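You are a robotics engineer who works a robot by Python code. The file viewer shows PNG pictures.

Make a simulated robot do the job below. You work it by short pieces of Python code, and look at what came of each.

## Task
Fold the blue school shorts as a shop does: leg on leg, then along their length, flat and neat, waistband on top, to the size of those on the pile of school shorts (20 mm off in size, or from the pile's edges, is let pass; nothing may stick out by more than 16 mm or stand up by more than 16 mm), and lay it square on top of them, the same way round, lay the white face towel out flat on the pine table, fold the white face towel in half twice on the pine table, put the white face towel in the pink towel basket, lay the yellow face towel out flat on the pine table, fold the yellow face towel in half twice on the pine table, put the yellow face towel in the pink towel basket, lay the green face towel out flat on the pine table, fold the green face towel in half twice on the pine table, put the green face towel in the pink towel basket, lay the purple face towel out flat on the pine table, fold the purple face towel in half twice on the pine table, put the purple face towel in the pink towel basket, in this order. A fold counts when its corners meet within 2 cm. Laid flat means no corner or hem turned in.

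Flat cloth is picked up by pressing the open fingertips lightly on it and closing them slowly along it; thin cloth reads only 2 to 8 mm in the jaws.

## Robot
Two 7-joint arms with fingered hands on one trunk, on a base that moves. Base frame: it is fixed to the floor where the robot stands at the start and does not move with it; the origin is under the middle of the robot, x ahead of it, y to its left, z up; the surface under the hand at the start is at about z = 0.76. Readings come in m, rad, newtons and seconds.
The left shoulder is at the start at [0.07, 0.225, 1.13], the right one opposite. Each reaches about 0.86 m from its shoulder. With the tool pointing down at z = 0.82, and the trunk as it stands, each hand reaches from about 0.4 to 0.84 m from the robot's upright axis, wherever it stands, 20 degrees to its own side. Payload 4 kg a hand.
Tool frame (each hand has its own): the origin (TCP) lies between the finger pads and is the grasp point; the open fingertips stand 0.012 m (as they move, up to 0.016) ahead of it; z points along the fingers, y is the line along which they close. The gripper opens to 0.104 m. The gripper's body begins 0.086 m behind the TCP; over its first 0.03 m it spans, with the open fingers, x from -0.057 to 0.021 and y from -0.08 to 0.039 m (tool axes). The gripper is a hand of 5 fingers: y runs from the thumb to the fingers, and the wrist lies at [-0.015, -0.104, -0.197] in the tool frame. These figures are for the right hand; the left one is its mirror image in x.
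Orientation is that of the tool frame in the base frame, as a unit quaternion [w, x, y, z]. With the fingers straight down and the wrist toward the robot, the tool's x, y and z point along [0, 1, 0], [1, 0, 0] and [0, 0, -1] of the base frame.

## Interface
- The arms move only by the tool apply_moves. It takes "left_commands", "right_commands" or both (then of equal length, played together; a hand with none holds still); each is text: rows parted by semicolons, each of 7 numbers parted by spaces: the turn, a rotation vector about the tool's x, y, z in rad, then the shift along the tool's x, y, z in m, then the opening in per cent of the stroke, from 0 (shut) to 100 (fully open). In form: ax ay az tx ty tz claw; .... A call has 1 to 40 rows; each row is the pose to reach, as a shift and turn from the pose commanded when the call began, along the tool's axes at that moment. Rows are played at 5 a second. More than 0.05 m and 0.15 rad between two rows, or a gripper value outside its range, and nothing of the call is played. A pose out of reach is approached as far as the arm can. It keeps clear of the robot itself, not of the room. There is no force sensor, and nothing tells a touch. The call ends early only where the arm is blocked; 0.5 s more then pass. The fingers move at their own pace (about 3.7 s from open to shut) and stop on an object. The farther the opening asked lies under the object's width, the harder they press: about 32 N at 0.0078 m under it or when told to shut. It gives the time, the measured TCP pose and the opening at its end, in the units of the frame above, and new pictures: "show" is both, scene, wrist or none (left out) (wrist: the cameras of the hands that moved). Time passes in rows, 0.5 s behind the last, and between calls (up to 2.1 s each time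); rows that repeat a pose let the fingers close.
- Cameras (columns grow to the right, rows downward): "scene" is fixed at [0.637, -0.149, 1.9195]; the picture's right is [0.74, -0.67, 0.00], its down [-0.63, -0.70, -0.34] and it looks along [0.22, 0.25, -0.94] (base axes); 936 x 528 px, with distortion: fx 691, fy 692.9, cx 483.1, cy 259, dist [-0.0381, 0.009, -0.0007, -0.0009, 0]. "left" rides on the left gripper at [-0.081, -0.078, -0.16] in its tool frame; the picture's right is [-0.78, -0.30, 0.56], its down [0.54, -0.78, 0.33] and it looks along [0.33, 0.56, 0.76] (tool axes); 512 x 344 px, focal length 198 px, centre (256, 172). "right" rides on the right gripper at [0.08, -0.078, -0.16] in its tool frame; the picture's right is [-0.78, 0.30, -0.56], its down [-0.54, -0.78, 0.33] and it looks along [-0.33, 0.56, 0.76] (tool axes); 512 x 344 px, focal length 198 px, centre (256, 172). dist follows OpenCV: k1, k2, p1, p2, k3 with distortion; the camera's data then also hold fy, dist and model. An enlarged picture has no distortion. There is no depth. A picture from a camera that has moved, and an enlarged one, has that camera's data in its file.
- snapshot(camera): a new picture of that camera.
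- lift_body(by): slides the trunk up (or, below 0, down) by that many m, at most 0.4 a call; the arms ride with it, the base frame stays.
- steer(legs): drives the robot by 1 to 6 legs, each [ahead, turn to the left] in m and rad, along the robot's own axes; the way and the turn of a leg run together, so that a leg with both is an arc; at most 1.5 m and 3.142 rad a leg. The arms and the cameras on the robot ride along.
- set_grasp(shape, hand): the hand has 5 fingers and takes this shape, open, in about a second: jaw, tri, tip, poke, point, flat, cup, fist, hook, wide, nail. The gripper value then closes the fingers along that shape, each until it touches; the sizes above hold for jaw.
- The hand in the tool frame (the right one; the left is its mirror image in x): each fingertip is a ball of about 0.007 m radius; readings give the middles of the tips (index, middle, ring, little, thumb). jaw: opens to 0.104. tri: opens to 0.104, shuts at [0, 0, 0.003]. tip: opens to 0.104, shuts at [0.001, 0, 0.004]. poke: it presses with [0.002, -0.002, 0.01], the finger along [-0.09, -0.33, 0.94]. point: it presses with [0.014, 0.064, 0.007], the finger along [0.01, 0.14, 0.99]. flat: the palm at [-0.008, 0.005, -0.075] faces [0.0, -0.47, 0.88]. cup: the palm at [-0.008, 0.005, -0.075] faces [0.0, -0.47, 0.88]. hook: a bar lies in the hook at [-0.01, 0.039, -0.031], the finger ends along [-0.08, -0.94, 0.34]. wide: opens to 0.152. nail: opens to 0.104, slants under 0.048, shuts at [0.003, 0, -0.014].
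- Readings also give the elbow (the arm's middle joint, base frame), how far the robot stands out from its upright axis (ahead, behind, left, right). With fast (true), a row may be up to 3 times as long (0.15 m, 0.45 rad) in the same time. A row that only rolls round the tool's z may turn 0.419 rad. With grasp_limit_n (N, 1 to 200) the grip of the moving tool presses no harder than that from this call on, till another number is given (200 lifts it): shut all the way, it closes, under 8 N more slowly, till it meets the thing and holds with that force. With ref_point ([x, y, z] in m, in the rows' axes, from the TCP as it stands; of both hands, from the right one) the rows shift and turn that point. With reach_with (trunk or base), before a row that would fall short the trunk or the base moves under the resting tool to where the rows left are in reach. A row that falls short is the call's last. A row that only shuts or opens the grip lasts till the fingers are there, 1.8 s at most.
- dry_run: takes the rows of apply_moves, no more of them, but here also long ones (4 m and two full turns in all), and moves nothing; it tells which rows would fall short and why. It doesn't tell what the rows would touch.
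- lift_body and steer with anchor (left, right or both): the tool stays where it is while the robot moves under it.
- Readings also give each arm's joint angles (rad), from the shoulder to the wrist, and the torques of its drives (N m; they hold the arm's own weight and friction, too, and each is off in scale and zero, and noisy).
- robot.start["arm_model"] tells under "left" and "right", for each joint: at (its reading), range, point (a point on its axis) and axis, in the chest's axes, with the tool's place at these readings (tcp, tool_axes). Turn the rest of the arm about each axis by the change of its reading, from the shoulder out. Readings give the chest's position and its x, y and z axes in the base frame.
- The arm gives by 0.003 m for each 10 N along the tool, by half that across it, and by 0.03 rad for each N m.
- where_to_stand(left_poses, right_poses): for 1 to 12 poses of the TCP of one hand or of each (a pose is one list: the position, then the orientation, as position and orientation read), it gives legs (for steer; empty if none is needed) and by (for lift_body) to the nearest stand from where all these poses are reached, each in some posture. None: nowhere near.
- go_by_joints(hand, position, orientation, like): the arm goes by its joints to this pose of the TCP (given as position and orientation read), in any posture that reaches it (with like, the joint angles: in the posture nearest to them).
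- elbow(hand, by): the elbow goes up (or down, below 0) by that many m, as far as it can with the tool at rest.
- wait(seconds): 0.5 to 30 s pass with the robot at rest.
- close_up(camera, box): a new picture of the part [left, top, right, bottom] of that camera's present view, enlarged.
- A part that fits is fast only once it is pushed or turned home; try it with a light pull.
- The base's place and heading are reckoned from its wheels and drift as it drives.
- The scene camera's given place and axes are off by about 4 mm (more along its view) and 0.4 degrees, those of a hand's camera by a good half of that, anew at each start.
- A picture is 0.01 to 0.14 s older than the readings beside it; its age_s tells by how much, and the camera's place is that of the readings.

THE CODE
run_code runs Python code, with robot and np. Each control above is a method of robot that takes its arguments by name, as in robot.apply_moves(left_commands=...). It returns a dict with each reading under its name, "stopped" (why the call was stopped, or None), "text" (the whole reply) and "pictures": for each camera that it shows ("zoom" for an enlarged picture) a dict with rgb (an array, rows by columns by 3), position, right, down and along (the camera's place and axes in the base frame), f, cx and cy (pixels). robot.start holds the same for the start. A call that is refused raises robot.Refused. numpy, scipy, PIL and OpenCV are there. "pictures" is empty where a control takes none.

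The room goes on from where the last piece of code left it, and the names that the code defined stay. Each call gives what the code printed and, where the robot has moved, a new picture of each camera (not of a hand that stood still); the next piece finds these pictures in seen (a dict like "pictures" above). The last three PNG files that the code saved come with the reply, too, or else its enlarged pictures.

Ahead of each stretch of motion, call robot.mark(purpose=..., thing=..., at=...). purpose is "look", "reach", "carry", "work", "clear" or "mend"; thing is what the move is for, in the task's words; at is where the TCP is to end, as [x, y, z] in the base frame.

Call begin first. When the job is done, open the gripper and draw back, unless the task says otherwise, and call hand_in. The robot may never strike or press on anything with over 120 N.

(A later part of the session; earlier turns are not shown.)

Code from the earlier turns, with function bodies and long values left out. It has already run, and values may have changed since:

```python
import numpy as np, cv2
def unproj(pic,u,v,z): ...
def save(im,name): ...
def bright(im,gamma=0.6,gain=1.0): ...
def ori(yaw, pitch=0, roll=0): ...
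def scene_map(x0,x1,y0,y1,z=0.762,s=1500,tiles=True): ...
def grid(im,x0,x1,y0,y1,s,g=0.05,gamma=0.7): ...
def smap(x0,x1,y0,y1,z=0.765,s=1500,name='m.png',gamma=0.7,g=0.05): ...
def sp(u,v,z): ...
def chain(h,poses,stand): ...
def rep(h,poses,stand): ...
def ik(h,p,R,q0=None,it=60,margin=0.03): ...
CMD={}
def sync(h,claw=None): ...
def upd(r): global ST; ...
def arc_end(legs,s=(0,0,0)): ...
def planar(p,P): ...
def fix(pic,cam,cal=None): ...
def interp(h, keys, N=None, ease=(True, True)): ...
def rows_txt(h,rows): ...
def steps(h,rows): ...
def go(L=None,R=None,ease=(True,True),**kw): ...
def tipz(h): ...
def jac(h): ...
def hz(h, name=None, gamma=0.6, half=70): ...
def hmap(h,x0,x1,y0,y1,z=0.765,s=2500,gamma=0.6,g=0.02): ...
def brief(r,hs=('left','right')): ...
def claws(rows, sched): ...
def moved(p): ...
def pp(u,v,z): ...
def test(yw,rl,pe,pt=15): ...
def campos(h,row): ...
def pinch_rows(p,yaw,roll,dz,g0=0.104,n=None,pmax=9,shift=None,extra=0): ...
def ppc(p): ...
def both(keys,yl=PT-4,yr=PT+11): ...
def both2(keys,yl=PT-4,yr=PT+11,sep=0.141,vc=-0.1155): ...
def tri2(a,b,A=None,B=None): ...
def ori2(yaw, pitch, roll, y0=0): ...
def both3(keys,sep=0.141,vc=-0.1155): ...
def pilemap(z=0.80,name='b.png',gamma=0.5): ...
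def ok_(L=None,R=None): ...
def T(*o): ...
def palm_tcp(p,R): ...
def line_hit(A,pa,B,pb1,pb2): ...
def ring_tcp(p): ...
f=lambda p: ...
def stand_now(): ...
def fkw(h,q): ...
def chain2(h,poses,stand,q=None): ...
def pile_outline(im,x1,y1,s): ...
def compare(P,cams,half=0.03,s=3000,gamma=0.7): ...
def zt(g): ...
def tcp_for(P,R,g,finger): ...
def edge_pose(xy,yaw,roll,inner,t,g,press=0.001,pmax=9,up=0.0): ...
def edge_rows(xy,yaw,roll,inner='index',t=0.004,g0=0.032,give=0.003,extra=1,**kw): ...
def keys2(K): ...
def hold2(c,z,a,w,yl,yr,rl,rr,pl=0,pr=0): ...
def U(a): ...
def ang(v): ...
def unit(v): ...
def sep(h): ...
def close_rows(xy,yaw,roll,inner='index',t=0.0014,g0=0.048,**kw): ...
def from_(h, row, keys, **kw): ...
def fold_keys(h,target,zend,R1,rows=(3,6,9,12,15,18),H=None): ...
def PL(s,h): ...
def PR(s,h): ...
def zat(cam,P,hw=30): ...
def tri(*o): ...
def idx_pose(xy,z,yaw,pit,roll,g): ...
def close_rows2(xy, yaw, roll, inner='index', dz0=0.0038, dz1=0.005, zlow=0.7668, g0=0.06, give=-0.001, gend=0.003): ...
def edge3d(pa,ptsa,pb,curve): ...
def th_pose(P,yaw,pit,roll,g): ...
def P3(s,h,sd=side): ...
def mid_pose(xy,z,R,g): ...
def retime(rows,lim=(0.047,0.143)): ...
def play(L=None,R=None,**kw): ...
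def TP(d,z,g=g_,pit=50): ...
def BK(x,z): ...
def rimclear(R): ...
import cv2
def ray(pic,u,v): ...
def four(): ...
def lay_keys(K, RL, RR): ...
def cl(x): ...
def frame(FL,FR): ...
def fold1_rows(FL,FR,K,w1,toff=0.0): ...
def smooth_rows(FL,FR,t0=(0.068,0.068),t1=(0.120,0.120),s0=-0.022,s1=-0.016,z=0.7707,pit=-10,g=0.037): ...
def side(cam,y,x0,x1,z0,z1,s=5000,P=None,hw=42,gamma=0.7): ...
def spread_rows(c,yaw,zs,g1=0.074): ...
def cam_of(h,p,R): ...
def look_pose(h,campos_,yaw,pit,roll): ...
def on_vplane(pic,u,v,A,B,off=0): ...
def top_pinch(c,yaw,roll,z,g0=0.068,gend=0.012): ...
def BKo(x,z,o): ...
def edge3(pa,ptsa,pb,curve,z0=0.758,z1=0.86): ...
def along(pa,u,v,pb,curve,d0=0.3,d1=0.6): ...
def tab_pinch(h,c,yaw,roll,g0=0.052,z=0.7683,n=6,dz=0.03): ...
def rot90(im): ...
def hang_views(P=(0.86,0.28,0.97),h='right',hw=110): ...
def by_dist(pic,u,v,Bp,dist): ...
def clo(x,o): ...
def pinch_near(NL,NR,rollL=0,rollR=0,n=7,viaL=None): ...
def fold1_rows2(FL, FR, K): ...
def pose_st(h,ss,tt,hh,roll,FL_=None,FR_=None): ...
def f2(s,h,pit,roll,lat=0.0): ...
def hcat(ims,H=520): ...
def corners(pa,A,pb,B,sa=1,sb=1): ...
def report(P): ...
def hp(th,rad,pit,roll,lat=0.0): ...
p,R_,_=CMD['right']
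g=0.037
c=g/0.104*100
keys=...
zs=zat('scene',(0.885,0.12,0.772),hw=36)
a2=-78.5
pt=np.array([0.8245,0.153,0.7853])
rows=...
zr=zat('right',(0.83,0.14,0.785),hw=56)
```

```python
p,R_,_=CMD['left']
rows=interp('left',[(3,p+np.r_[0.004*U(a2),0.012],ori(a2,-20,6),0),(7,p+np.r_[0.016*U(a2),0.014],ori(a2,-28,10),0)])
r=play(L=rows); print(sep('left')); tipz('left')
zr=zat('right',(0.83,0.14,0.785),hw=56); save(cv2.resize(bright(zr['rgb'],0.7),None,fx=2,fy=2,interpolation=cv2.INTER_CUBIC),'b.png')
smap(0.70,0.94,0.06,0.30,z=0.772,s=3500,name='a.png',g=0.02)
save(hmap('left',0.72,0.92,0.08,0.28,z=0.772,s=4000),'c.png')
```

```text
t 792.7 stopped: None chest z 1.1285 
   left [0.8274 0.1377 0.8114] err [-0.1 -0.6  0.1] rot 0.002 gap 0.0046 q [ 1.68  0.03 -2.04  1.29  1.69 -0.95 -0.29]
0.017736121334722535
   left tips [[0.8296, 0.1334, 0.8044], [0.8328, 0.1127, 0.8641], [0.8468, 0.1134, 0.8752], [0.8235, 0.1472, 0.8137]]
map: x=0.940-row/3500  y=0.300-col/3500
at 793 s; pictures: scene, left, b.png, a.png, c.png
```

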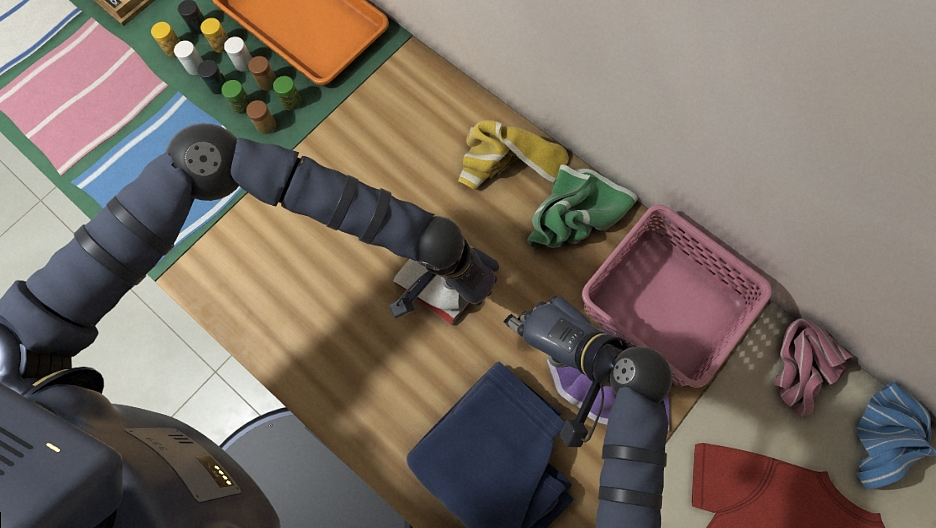

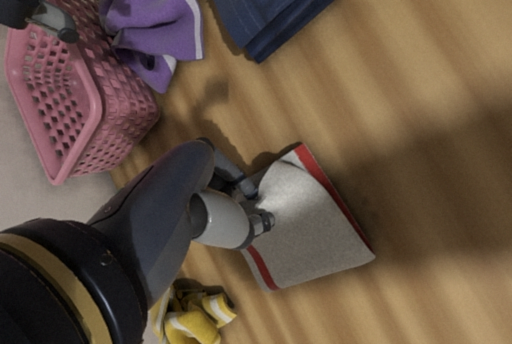

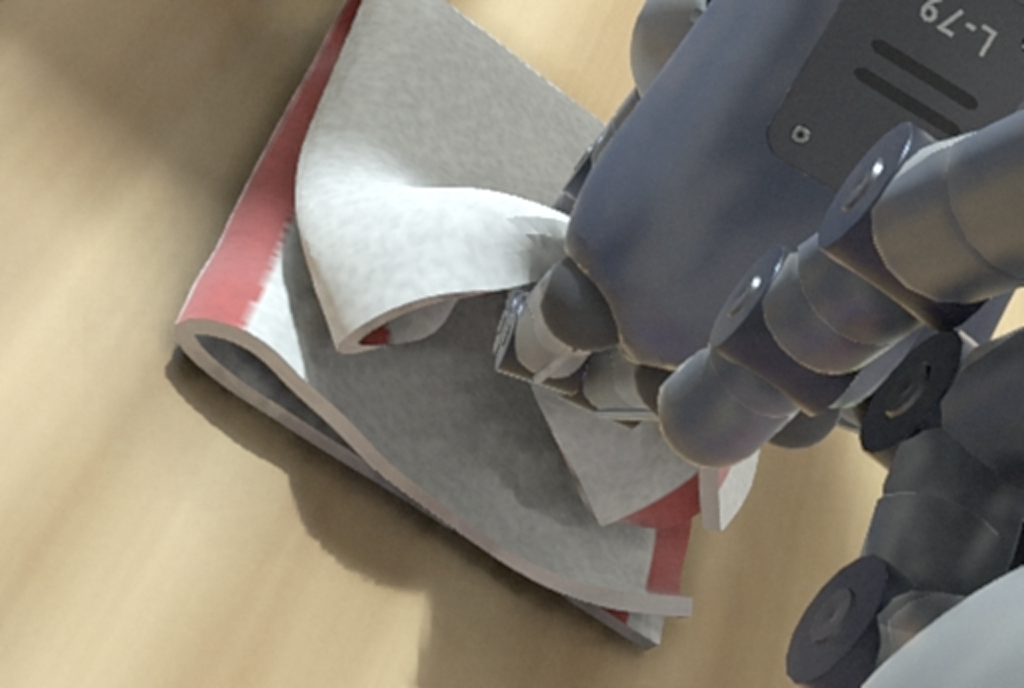

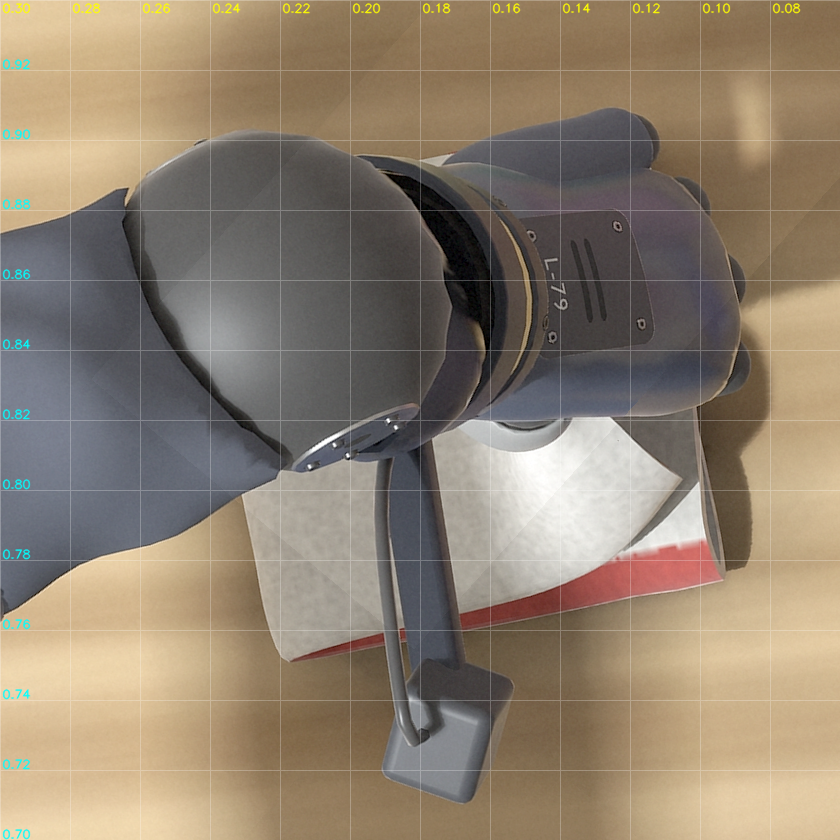

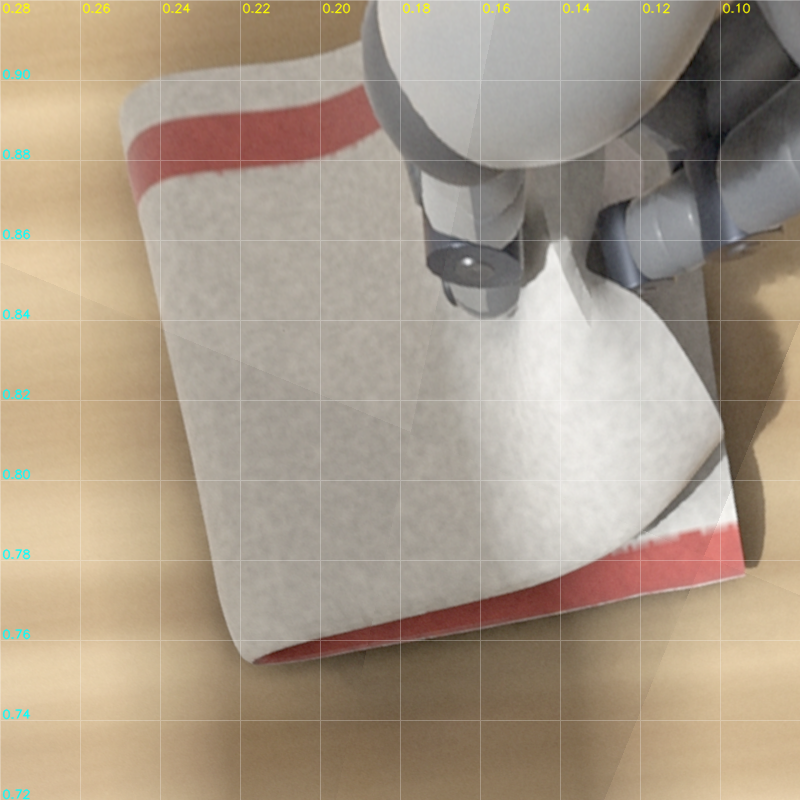

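```python
p,R_,_=CMD['left']
rows=interp('left',[(5,p+np.r_[0.010*U(a2)-0.002*U(a2+90),-0.002],ori(a2,-31,12),0)])
r=play(L=rows); print(sep('left')); tipz('left')
zr=zat('right',(0.83,0.14,0.785),hw=56); save(cv2.resize(bright(zr['rgb'],0.7),None,fx=2,fy=2,interpolation=cv2.INTER_CUBIC),'b.png')
save(hmap('left',0.72,0.92,0.08,0.28,z=0.772,s=4000),'c.png')
```

```text
t 794.4 stopped: None chest z 1.1285 
   left [0.8274 0.1279 0.809 ] err [-0.1 -0.2 -0.3] rot 0.003 gap 0.0046 q [ 1.66 -0.02 -2.03  1.26  1.61 -1.01 -0.23]
0.017736121334722535
   left tips [[0.8298, 0.124, 0.8018], [0.8317, 0.1, 0.8604], [0.8453, 0.1001, 0.8718], [0.8234, 0.1372, 0.8117]]
at 795 s; pictures: scene, left, b.png, c.png
```

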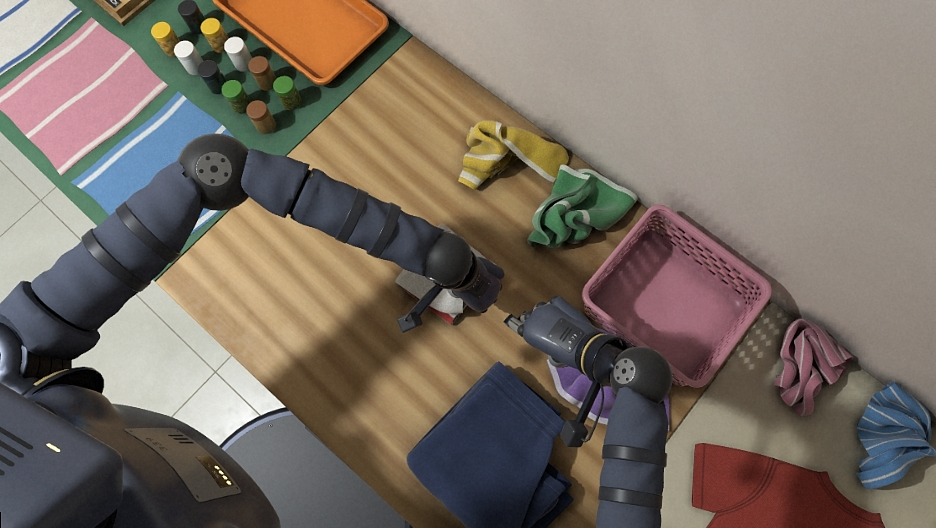

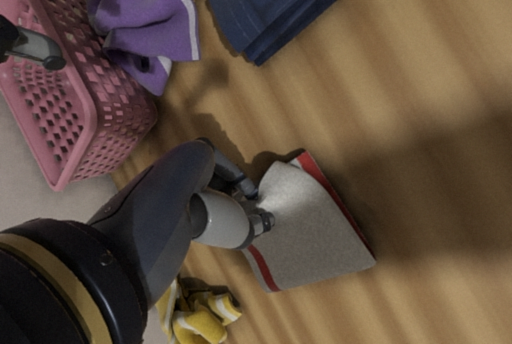

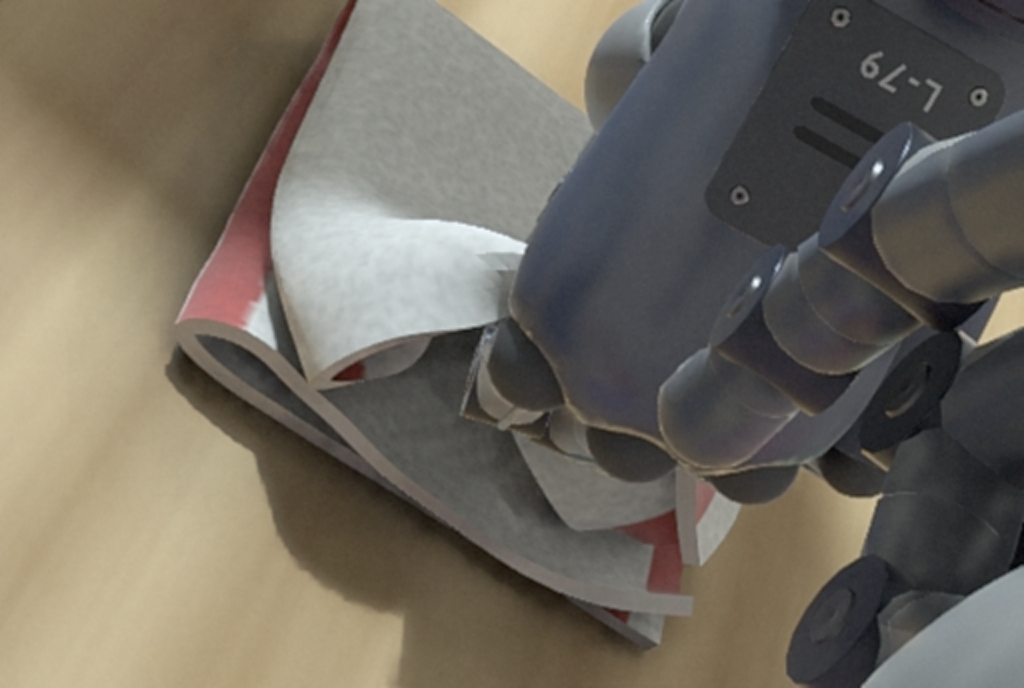

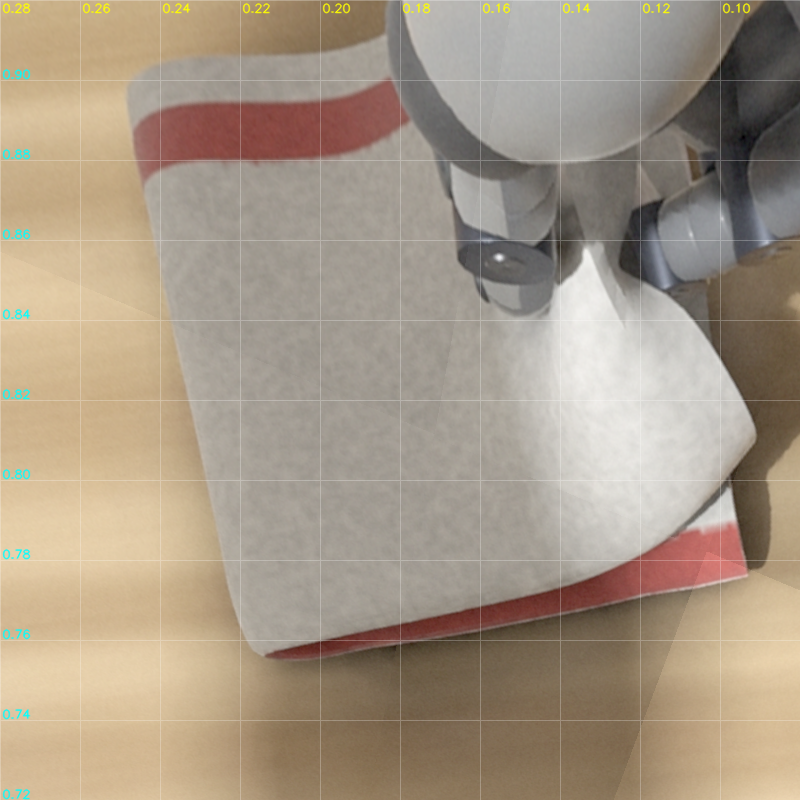

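```python
for z in (0.770,0.778,0.786): print(z,unproj(zr,578/2,528/2,z).round(4),unproj(zr,700/2,563/2,z+0.012).round(4))
zr=zat('right',(0.865,0.135,0.782),hw=28); save(cv2.resize(bright(zr['rgb'],0.55),None,fx=2,fy=2,interpolation=cv2.INTER_CUBIC),'b.png')
zs=zat('scene',(0.85,0.19,0.78),hw=70); save(bright(zs['rgb'],0.8),'a.png')
```

```text
0.77 [0.8693 0.125  0.77  ] [0.8956 0.1315 0.782 ]
0.778 [0.8663 0.117  0.778 ] [0.8917 0.1229 0.79  ]
0.786 [0.8633 0.1089 0.786 ] [0.8879 0.1142 0.798 ]
at 795 s; pictures: b.png, a.png
```

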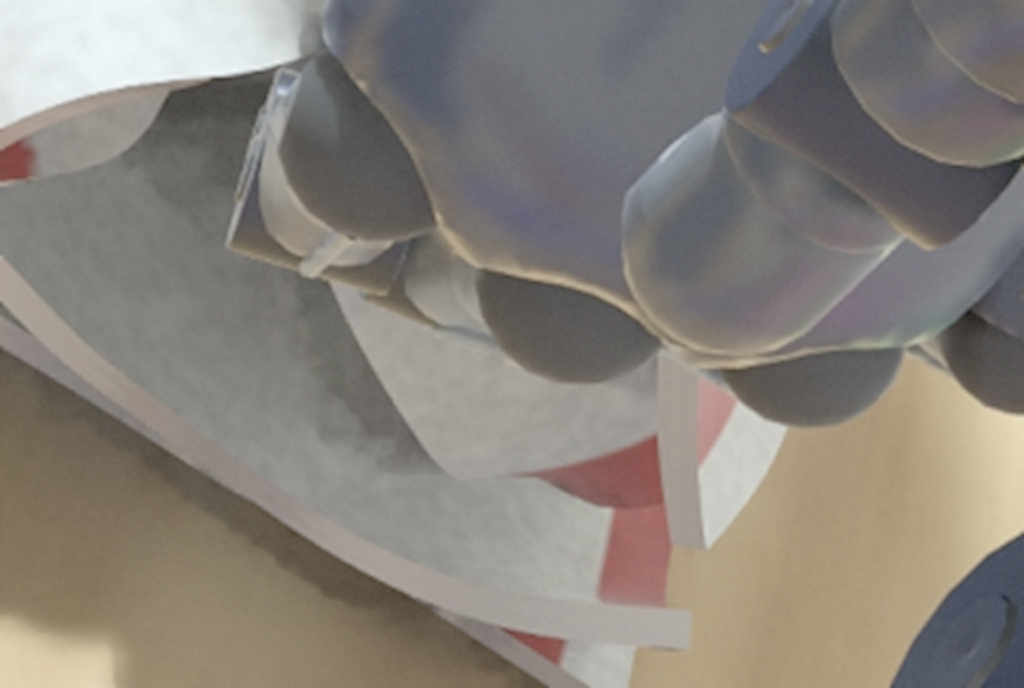

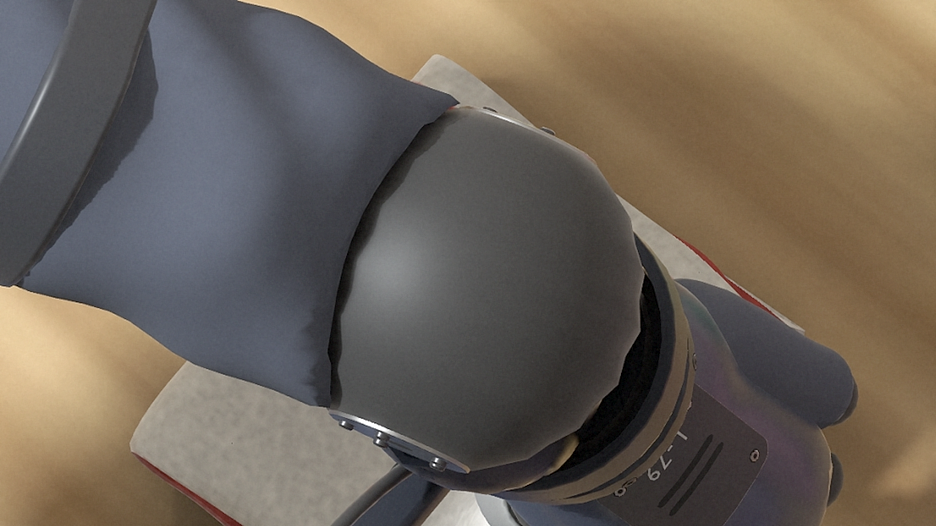

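```python
p,R_,_=CMD['left']
rows=interp('left',[(7,p+np.r_[-0.014*U(a2),0.019],ori(a2,0,16),0)])
print(ok_(L=rows))
r=play(L=rows); print(sep('left')); tipz('left')
zr=zat('right',(0.84,0.14,0.79),hw=50); save(cv2.resize(bright(zr['rgb'],0.7),None,fx=2,fy=2,interpolation=cv2.INTER_CUBIC),'b.png')
save(hmap('left',0.72,0.92,0.08,0.28,z=0.772,s=4000),'c.png')
```

```text
ok
t 796.4 stopped: None chest z 1.1291 
   left [0.8246 0.1416 0.8282] err [-0.1 -0.2 -0.1] rot 0.007 gap 0.0044 q [ 1.58  0.39 -1.92  1.61  1.52 -0.54 -0.37]
0.018421183458182052
   left tips [[0.8265, 0.1329, 0.8234], [0.8177, 0.142, 0.8864], [0.8296, 0.1466, 0.8988], [0.8242, 0.1511, 0.825]]
at 797 s; pictures: scene, left, b.png, c.png
```

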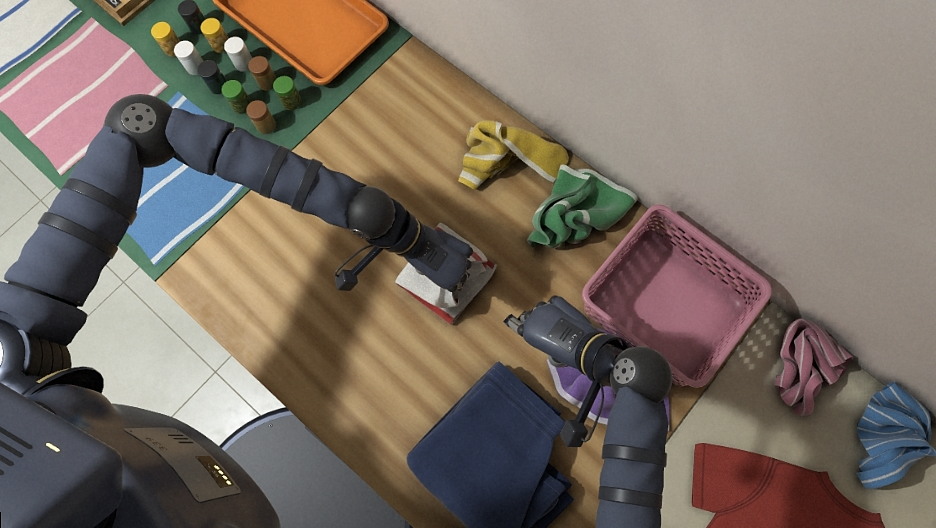

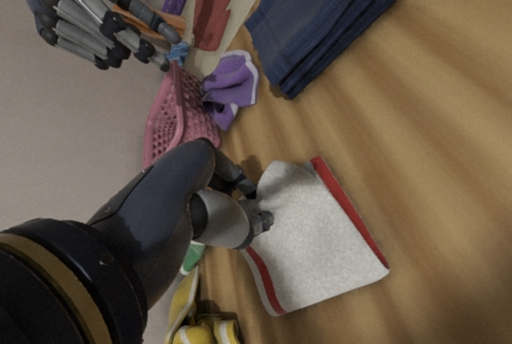

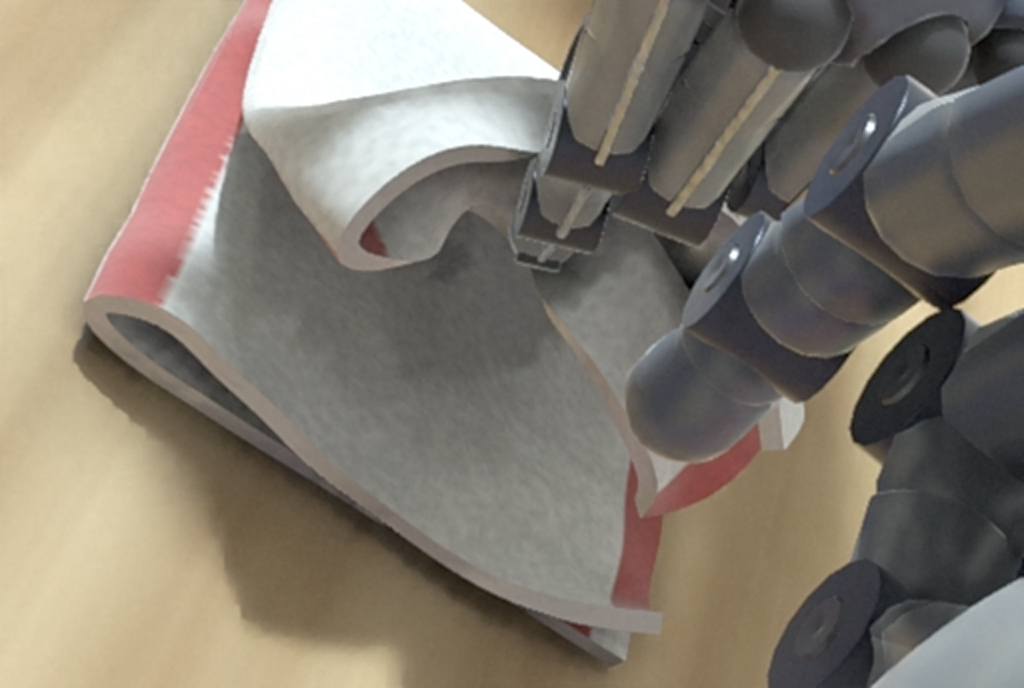

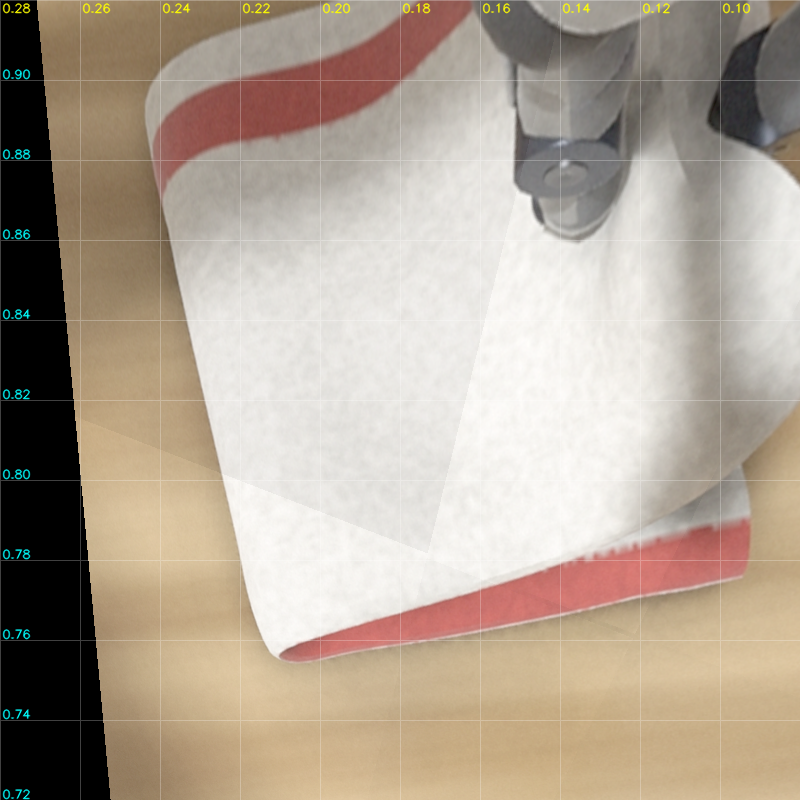

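```python
p,R_,_=CMD['left']
rows=claws(interp('left',[(4,p+np.r_[0.005*U(a2),-0.004],ori(a2,-3,15),60),(9,p+np.r_[0.010*U(a2),0.004],ori(a2,-6,14),60),(12,p+np.r_[0.0*U(a2),0.04],ori(a2,0,14),60),(20,(0.80,0.36,0.91),ori(-75,10,15),50)]),{0:60,14:50})
robot.mark(purpose='clear',thing='white face towel',at=[0.80,0.36,0.91])
r=play(L=rows)
zs=zat('scene',(0.87,0.125,0.778),hw=45); zr=zat('right',(0.845,0.125,0.778),hw=46)
save(bright(zs['rgb'],0.9),'c.png'); save(cv2.resize(bright(zr['rgb'],0.8),None,fx=2,fy=2,interpolation=cv2.INTER_CUBIC),'b.png')
smap(0.70,0.94,0.06,0.30,z=0.775,s=3500,name='a.png',g=0.02)
```

```text
t 801.1 stopped: None chest z 1.1298 
   left [0.799  0.3594 0.91  ] err [-1.  -0.6  0. ] rot 0.005 gap 0.0505 q [ 1.5   1.02 -1.61  1.7   2.1  -0.79 -1.16]
map: x=0.940-row/3500  y=0.300-col/3500
at 801 s; pictures: scene, left, c.png, b.png, a.png
```

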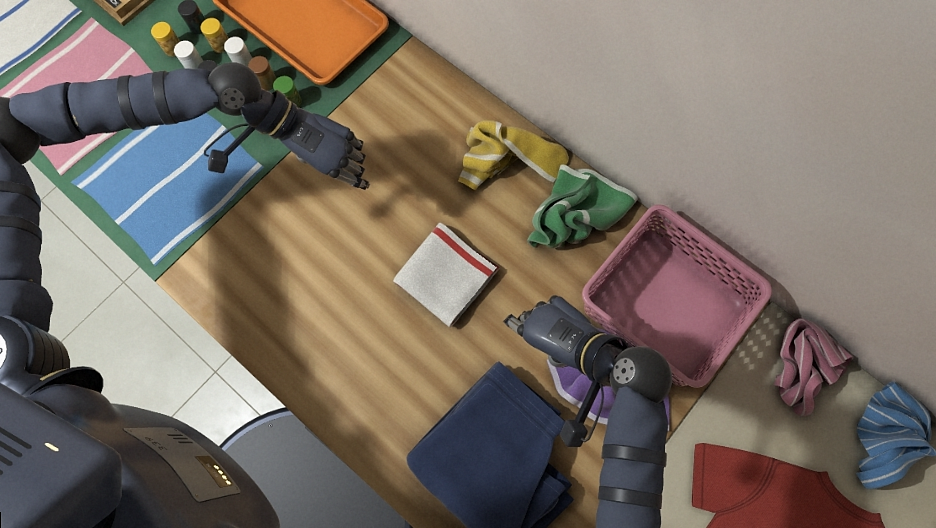

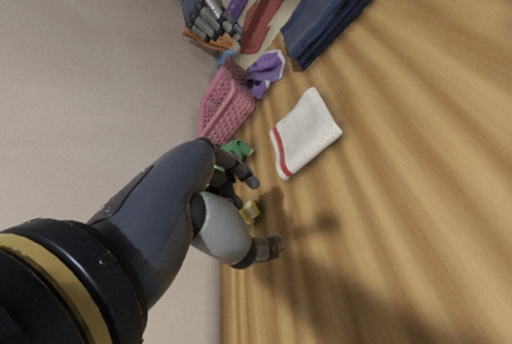

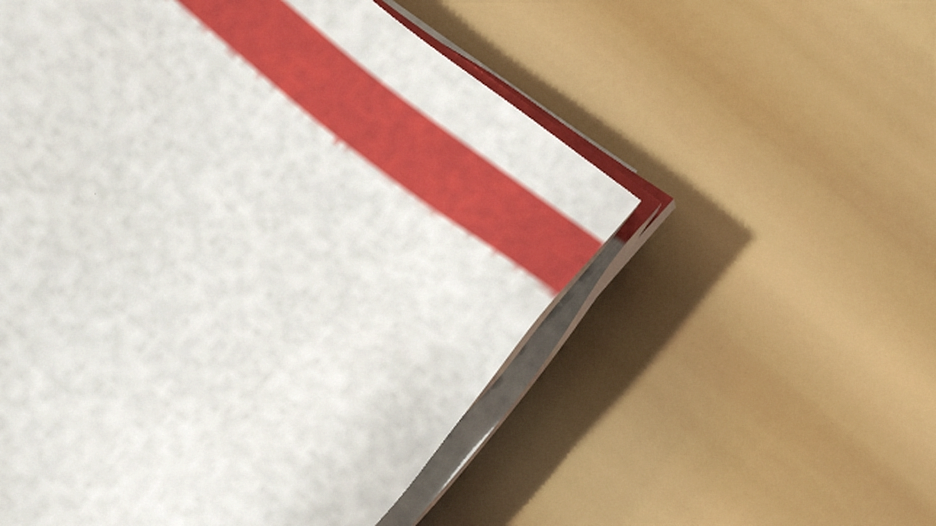

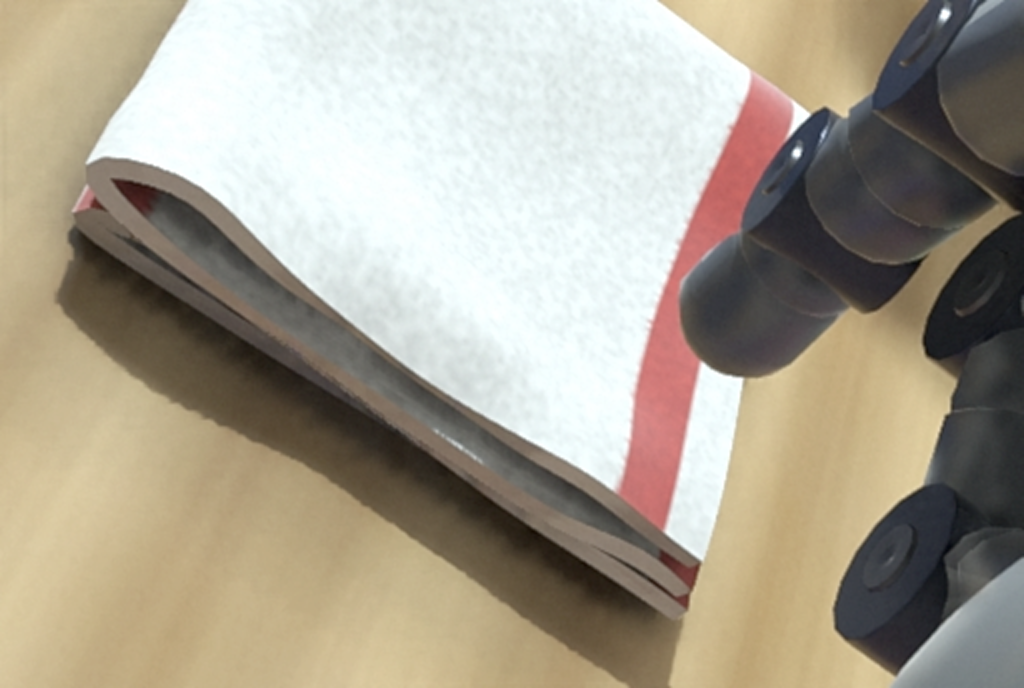

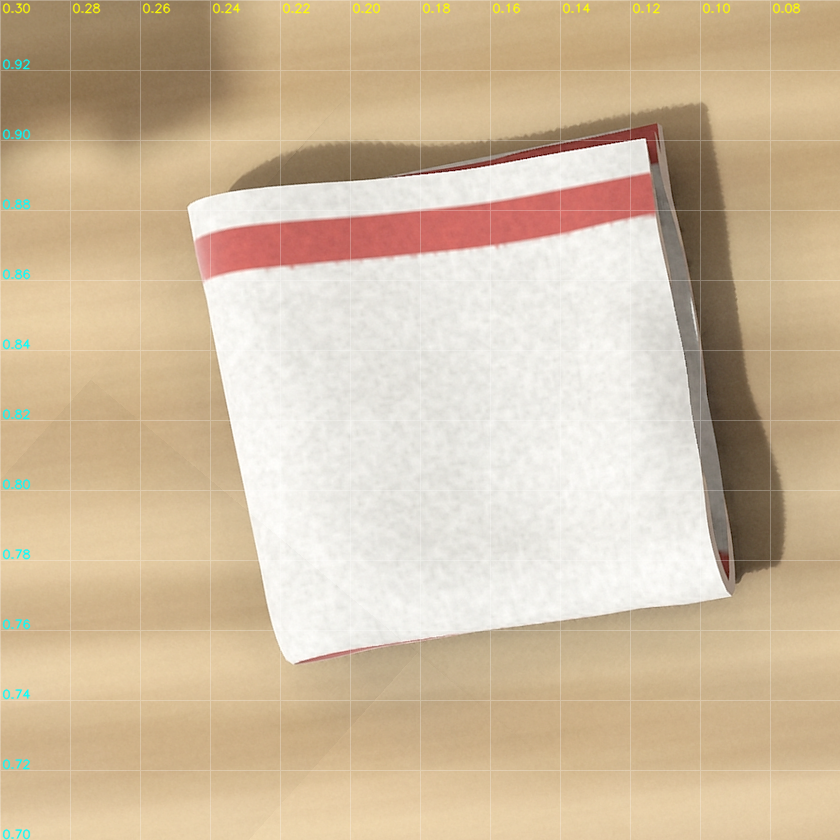

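```python
P4=tri((zs,641,201),(zr,700/2,562/2)); P3=tri((zs,668,201),(zr,689/2,590/2)); P2=tri((zs,675,203),(zr,687/2,609/2)); P1=unproj(zs,637,170,0.7645)
print(P1,P2,P3,P4); report([P1,P2[0],P3[0],P4[0]])
zs2=zat('scene',(0.84,0.105,0.778),hw=55); save(bright(zs2['rgb'],0.9),'c.png')
```

```text
[0.9063 0.1224 0.7645] (array([0.9045, 0.1129, 0.7699]), np.float64(0.0013513829730776802)) (array([0.9022, 0.1133, 0.7736]), np.float64(0.002101660675753404)) (array([0.8981, 0.1146, 0.7798]), np.float64(0.0013173972114566466))
{'12': (9.8, 11.2), '13': (10.0, 13.5), '14': (11.3, 19.0), '23': (2.3, 4.3), '24': (6.6, 11.8), '34': (4.3, 7.6)}
at 801 s; pictures: c.png
```

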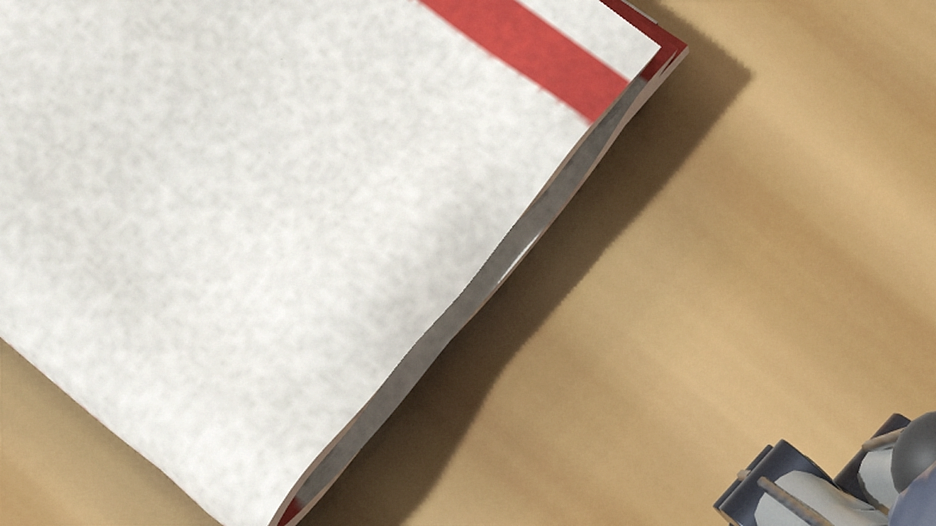

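```python
yw=101.5; Ee=np.array([0.842,0.100]); xy=Ee+0.058*U(yw)
C=close_rows2(xy,yw,-2,inner='index',dz0=0.0118,dz1=0.0112,zlow=0.7668,g0=0.056,gend=0.008)
p0,R0_,_=C[0]; c0=0.056/0.104*100
A=claws(interp('right',[(5,p0+np.r_[-0.035*U(yw),0.06],ori(101,10,-2),c0),(8,p0+[0,0,0.016],R0_,c0),(11,p0,R0_,c0)]),{0:c0})
C=C+[C[-1]]; pe,Re,_=C[-1]; print(p0,pe,np.degrees(np.arcsin(Re[2,1])))
B=from_('right',C[-1],[(5,pe+np.r_[0.006*U(yw),0.035],ori(yw,22,-2),0)])
rows=A+C[1:]+B
print(ok_(R=rows))
robot.mark(purpose='reach',thing='white face towel',at=[float(v) for v in pe])
r=play(R=rows,grasp_limit_n=15); print(sep('right')); tipz('right')
save(cv2.resize(hz('right',half=95),None,fx=2,fy=2,interpolation=cv2.INTER_CUBIC),'b.png')
zl=zat('left',(0.83,0.17,0.795),hw=60); save(cv2.resize(bright(zl['rgb'],0.7),None,fx=2,fy=2,interpolation=cv2.INTER_CUBIC),'c.png')
zs=zat('scene',(0.83,0.16,0.79),hw=78); save(bright(zs['rgb'],0.8),'a.png')
```

```text
[0.8378 0.1211 0.7756] [0.8329 0.1449 0.777 ] 26.817720135482453
ok
t 807.2 stopped: None chest z 1.1286 
   right [0.8313 0.1514 0.8119] err [-0.4  0.6 -0.1] rot 0.006 gap 0.0000 q [ 1.12  0.56 -1.36  1.31  2.2  -0.9  -1.34]
0.020396323198066852
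   right tips [[0.8291, 0.1575, 0.8099], [0.8416, 0.1291, 0.8666], [0.8603, 0.1277, 0.8719], [0.8356, 0.1393, 0.8034]]
at 807 s; pictures: scene, right, b.png, c.png, a.png
```

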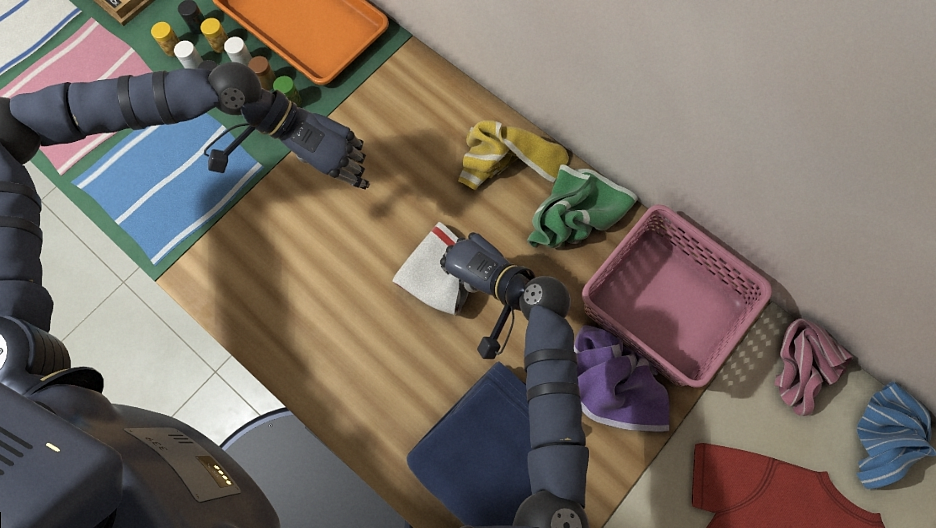

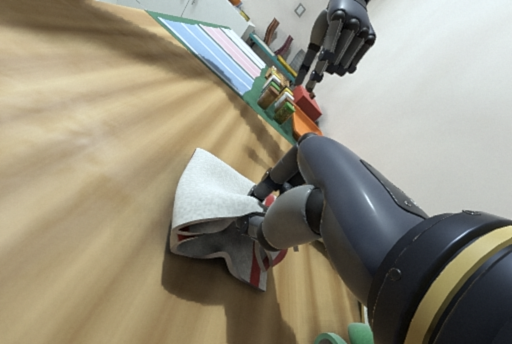

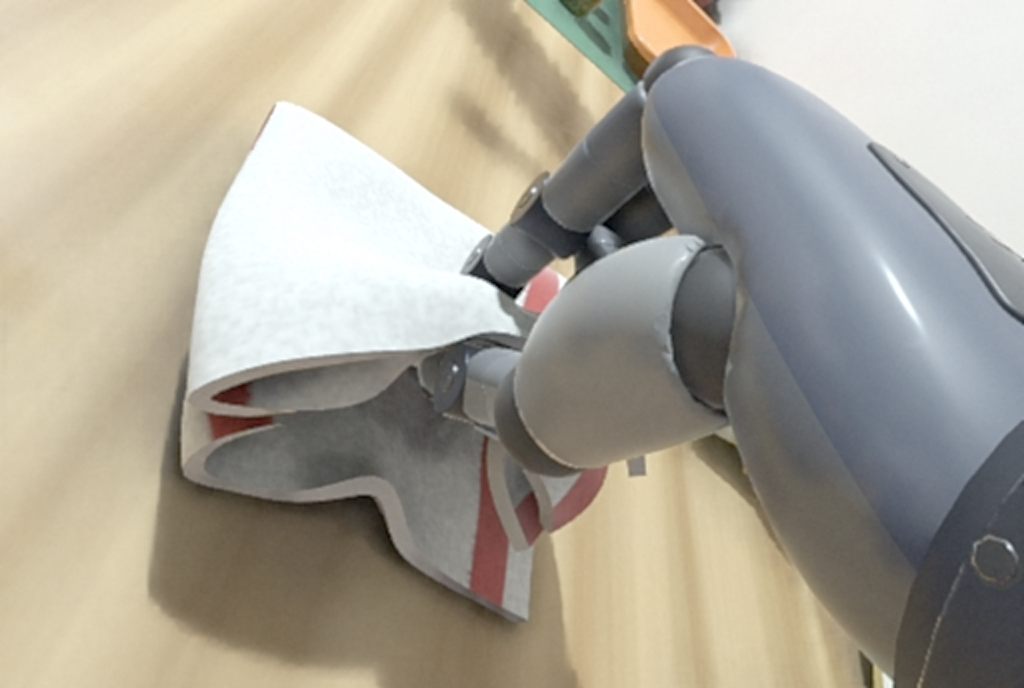

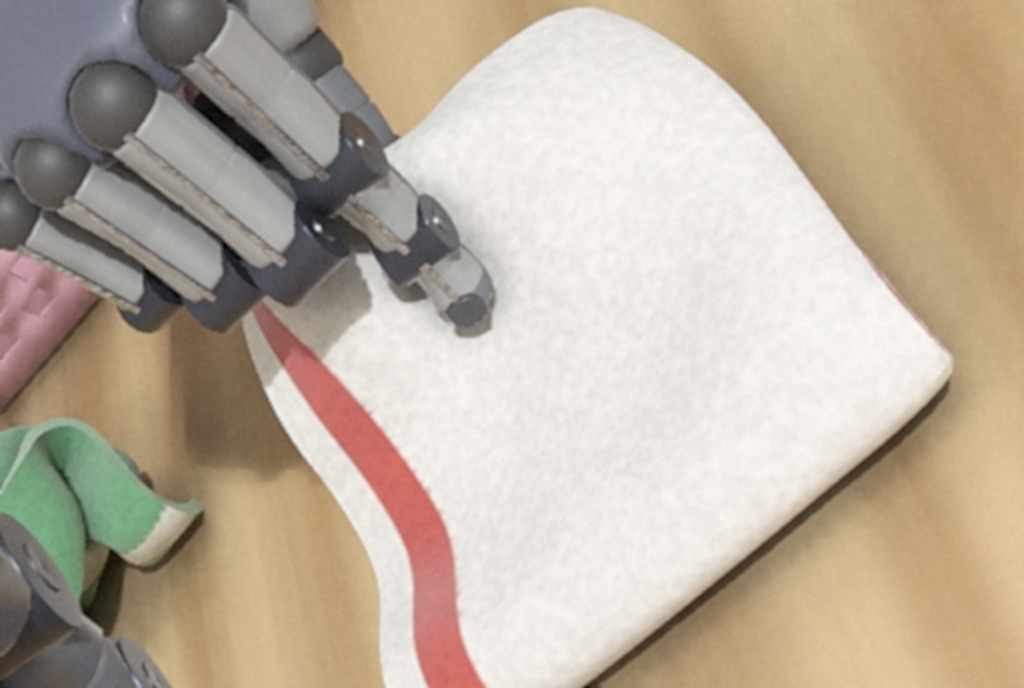

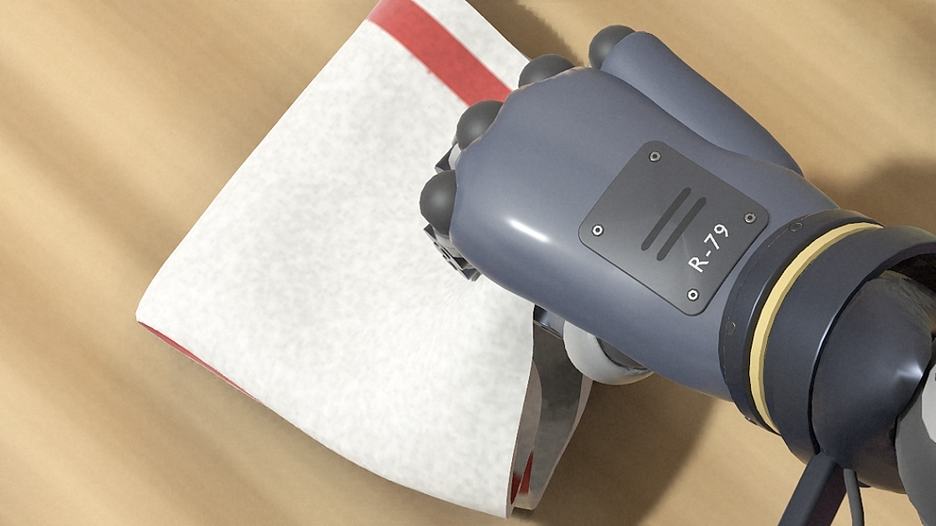

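```python
p,R_,_=CMD['right']
rows=interp('right',[(5,p+np.r_[0.028*U(yw),0.034],ori(yw,14,-2),0),(10,p+np.r_[0.055*U(yw),0.062],ori(yw,6,-2),0),(15,p+np.r_[0.06*U(yw),0.11],ori(yw,0,-2),0)])
print(ok_(R=rows))
robot.mark(purpose='carry',thing='white face towel',at=[1.06,-0.128,0.81])
r=play(R=rows); print(sep('right')); tipz('right')
save(cv2.resize(hz('right',half=95),None,fx=2,fy=2,interpolation=cv2.INTER_CUBIC),'b.png')
zl=zat('left',(0.82,0.21,0.87),hw=110); save(cv2.resize(bright(zl['rgb'],0.7),None,fx=2,fy=2,interpolation=cv2.INTER_CUBIC),'c.png')
zs=zat('scene',(0.82,0.2,0.87),hw=90); save(bright(zs['rgb'],0.8),'a.png')
```

```text
ok
t 810.6 stopped: None chest z 1.129 
   right [0.8195 0.2099 0.9219] err [-0.3  0.3 -0.1] rot 0.003 gap 0.0000 q [ 1.56  0.36 -1.58  1.37  1.94 -1.02 -0.72]
0.020328551350256123
   right tips [[0.8176, 0.2136, 0.9177], [0.8253, 0.2095, 0.9816], [0.8426, 0.2108, 0.9881], [0.8226, 0.1939, 0.9181]]
at 811 s; pictures: scene, right, b.png, c.png, a.png
```

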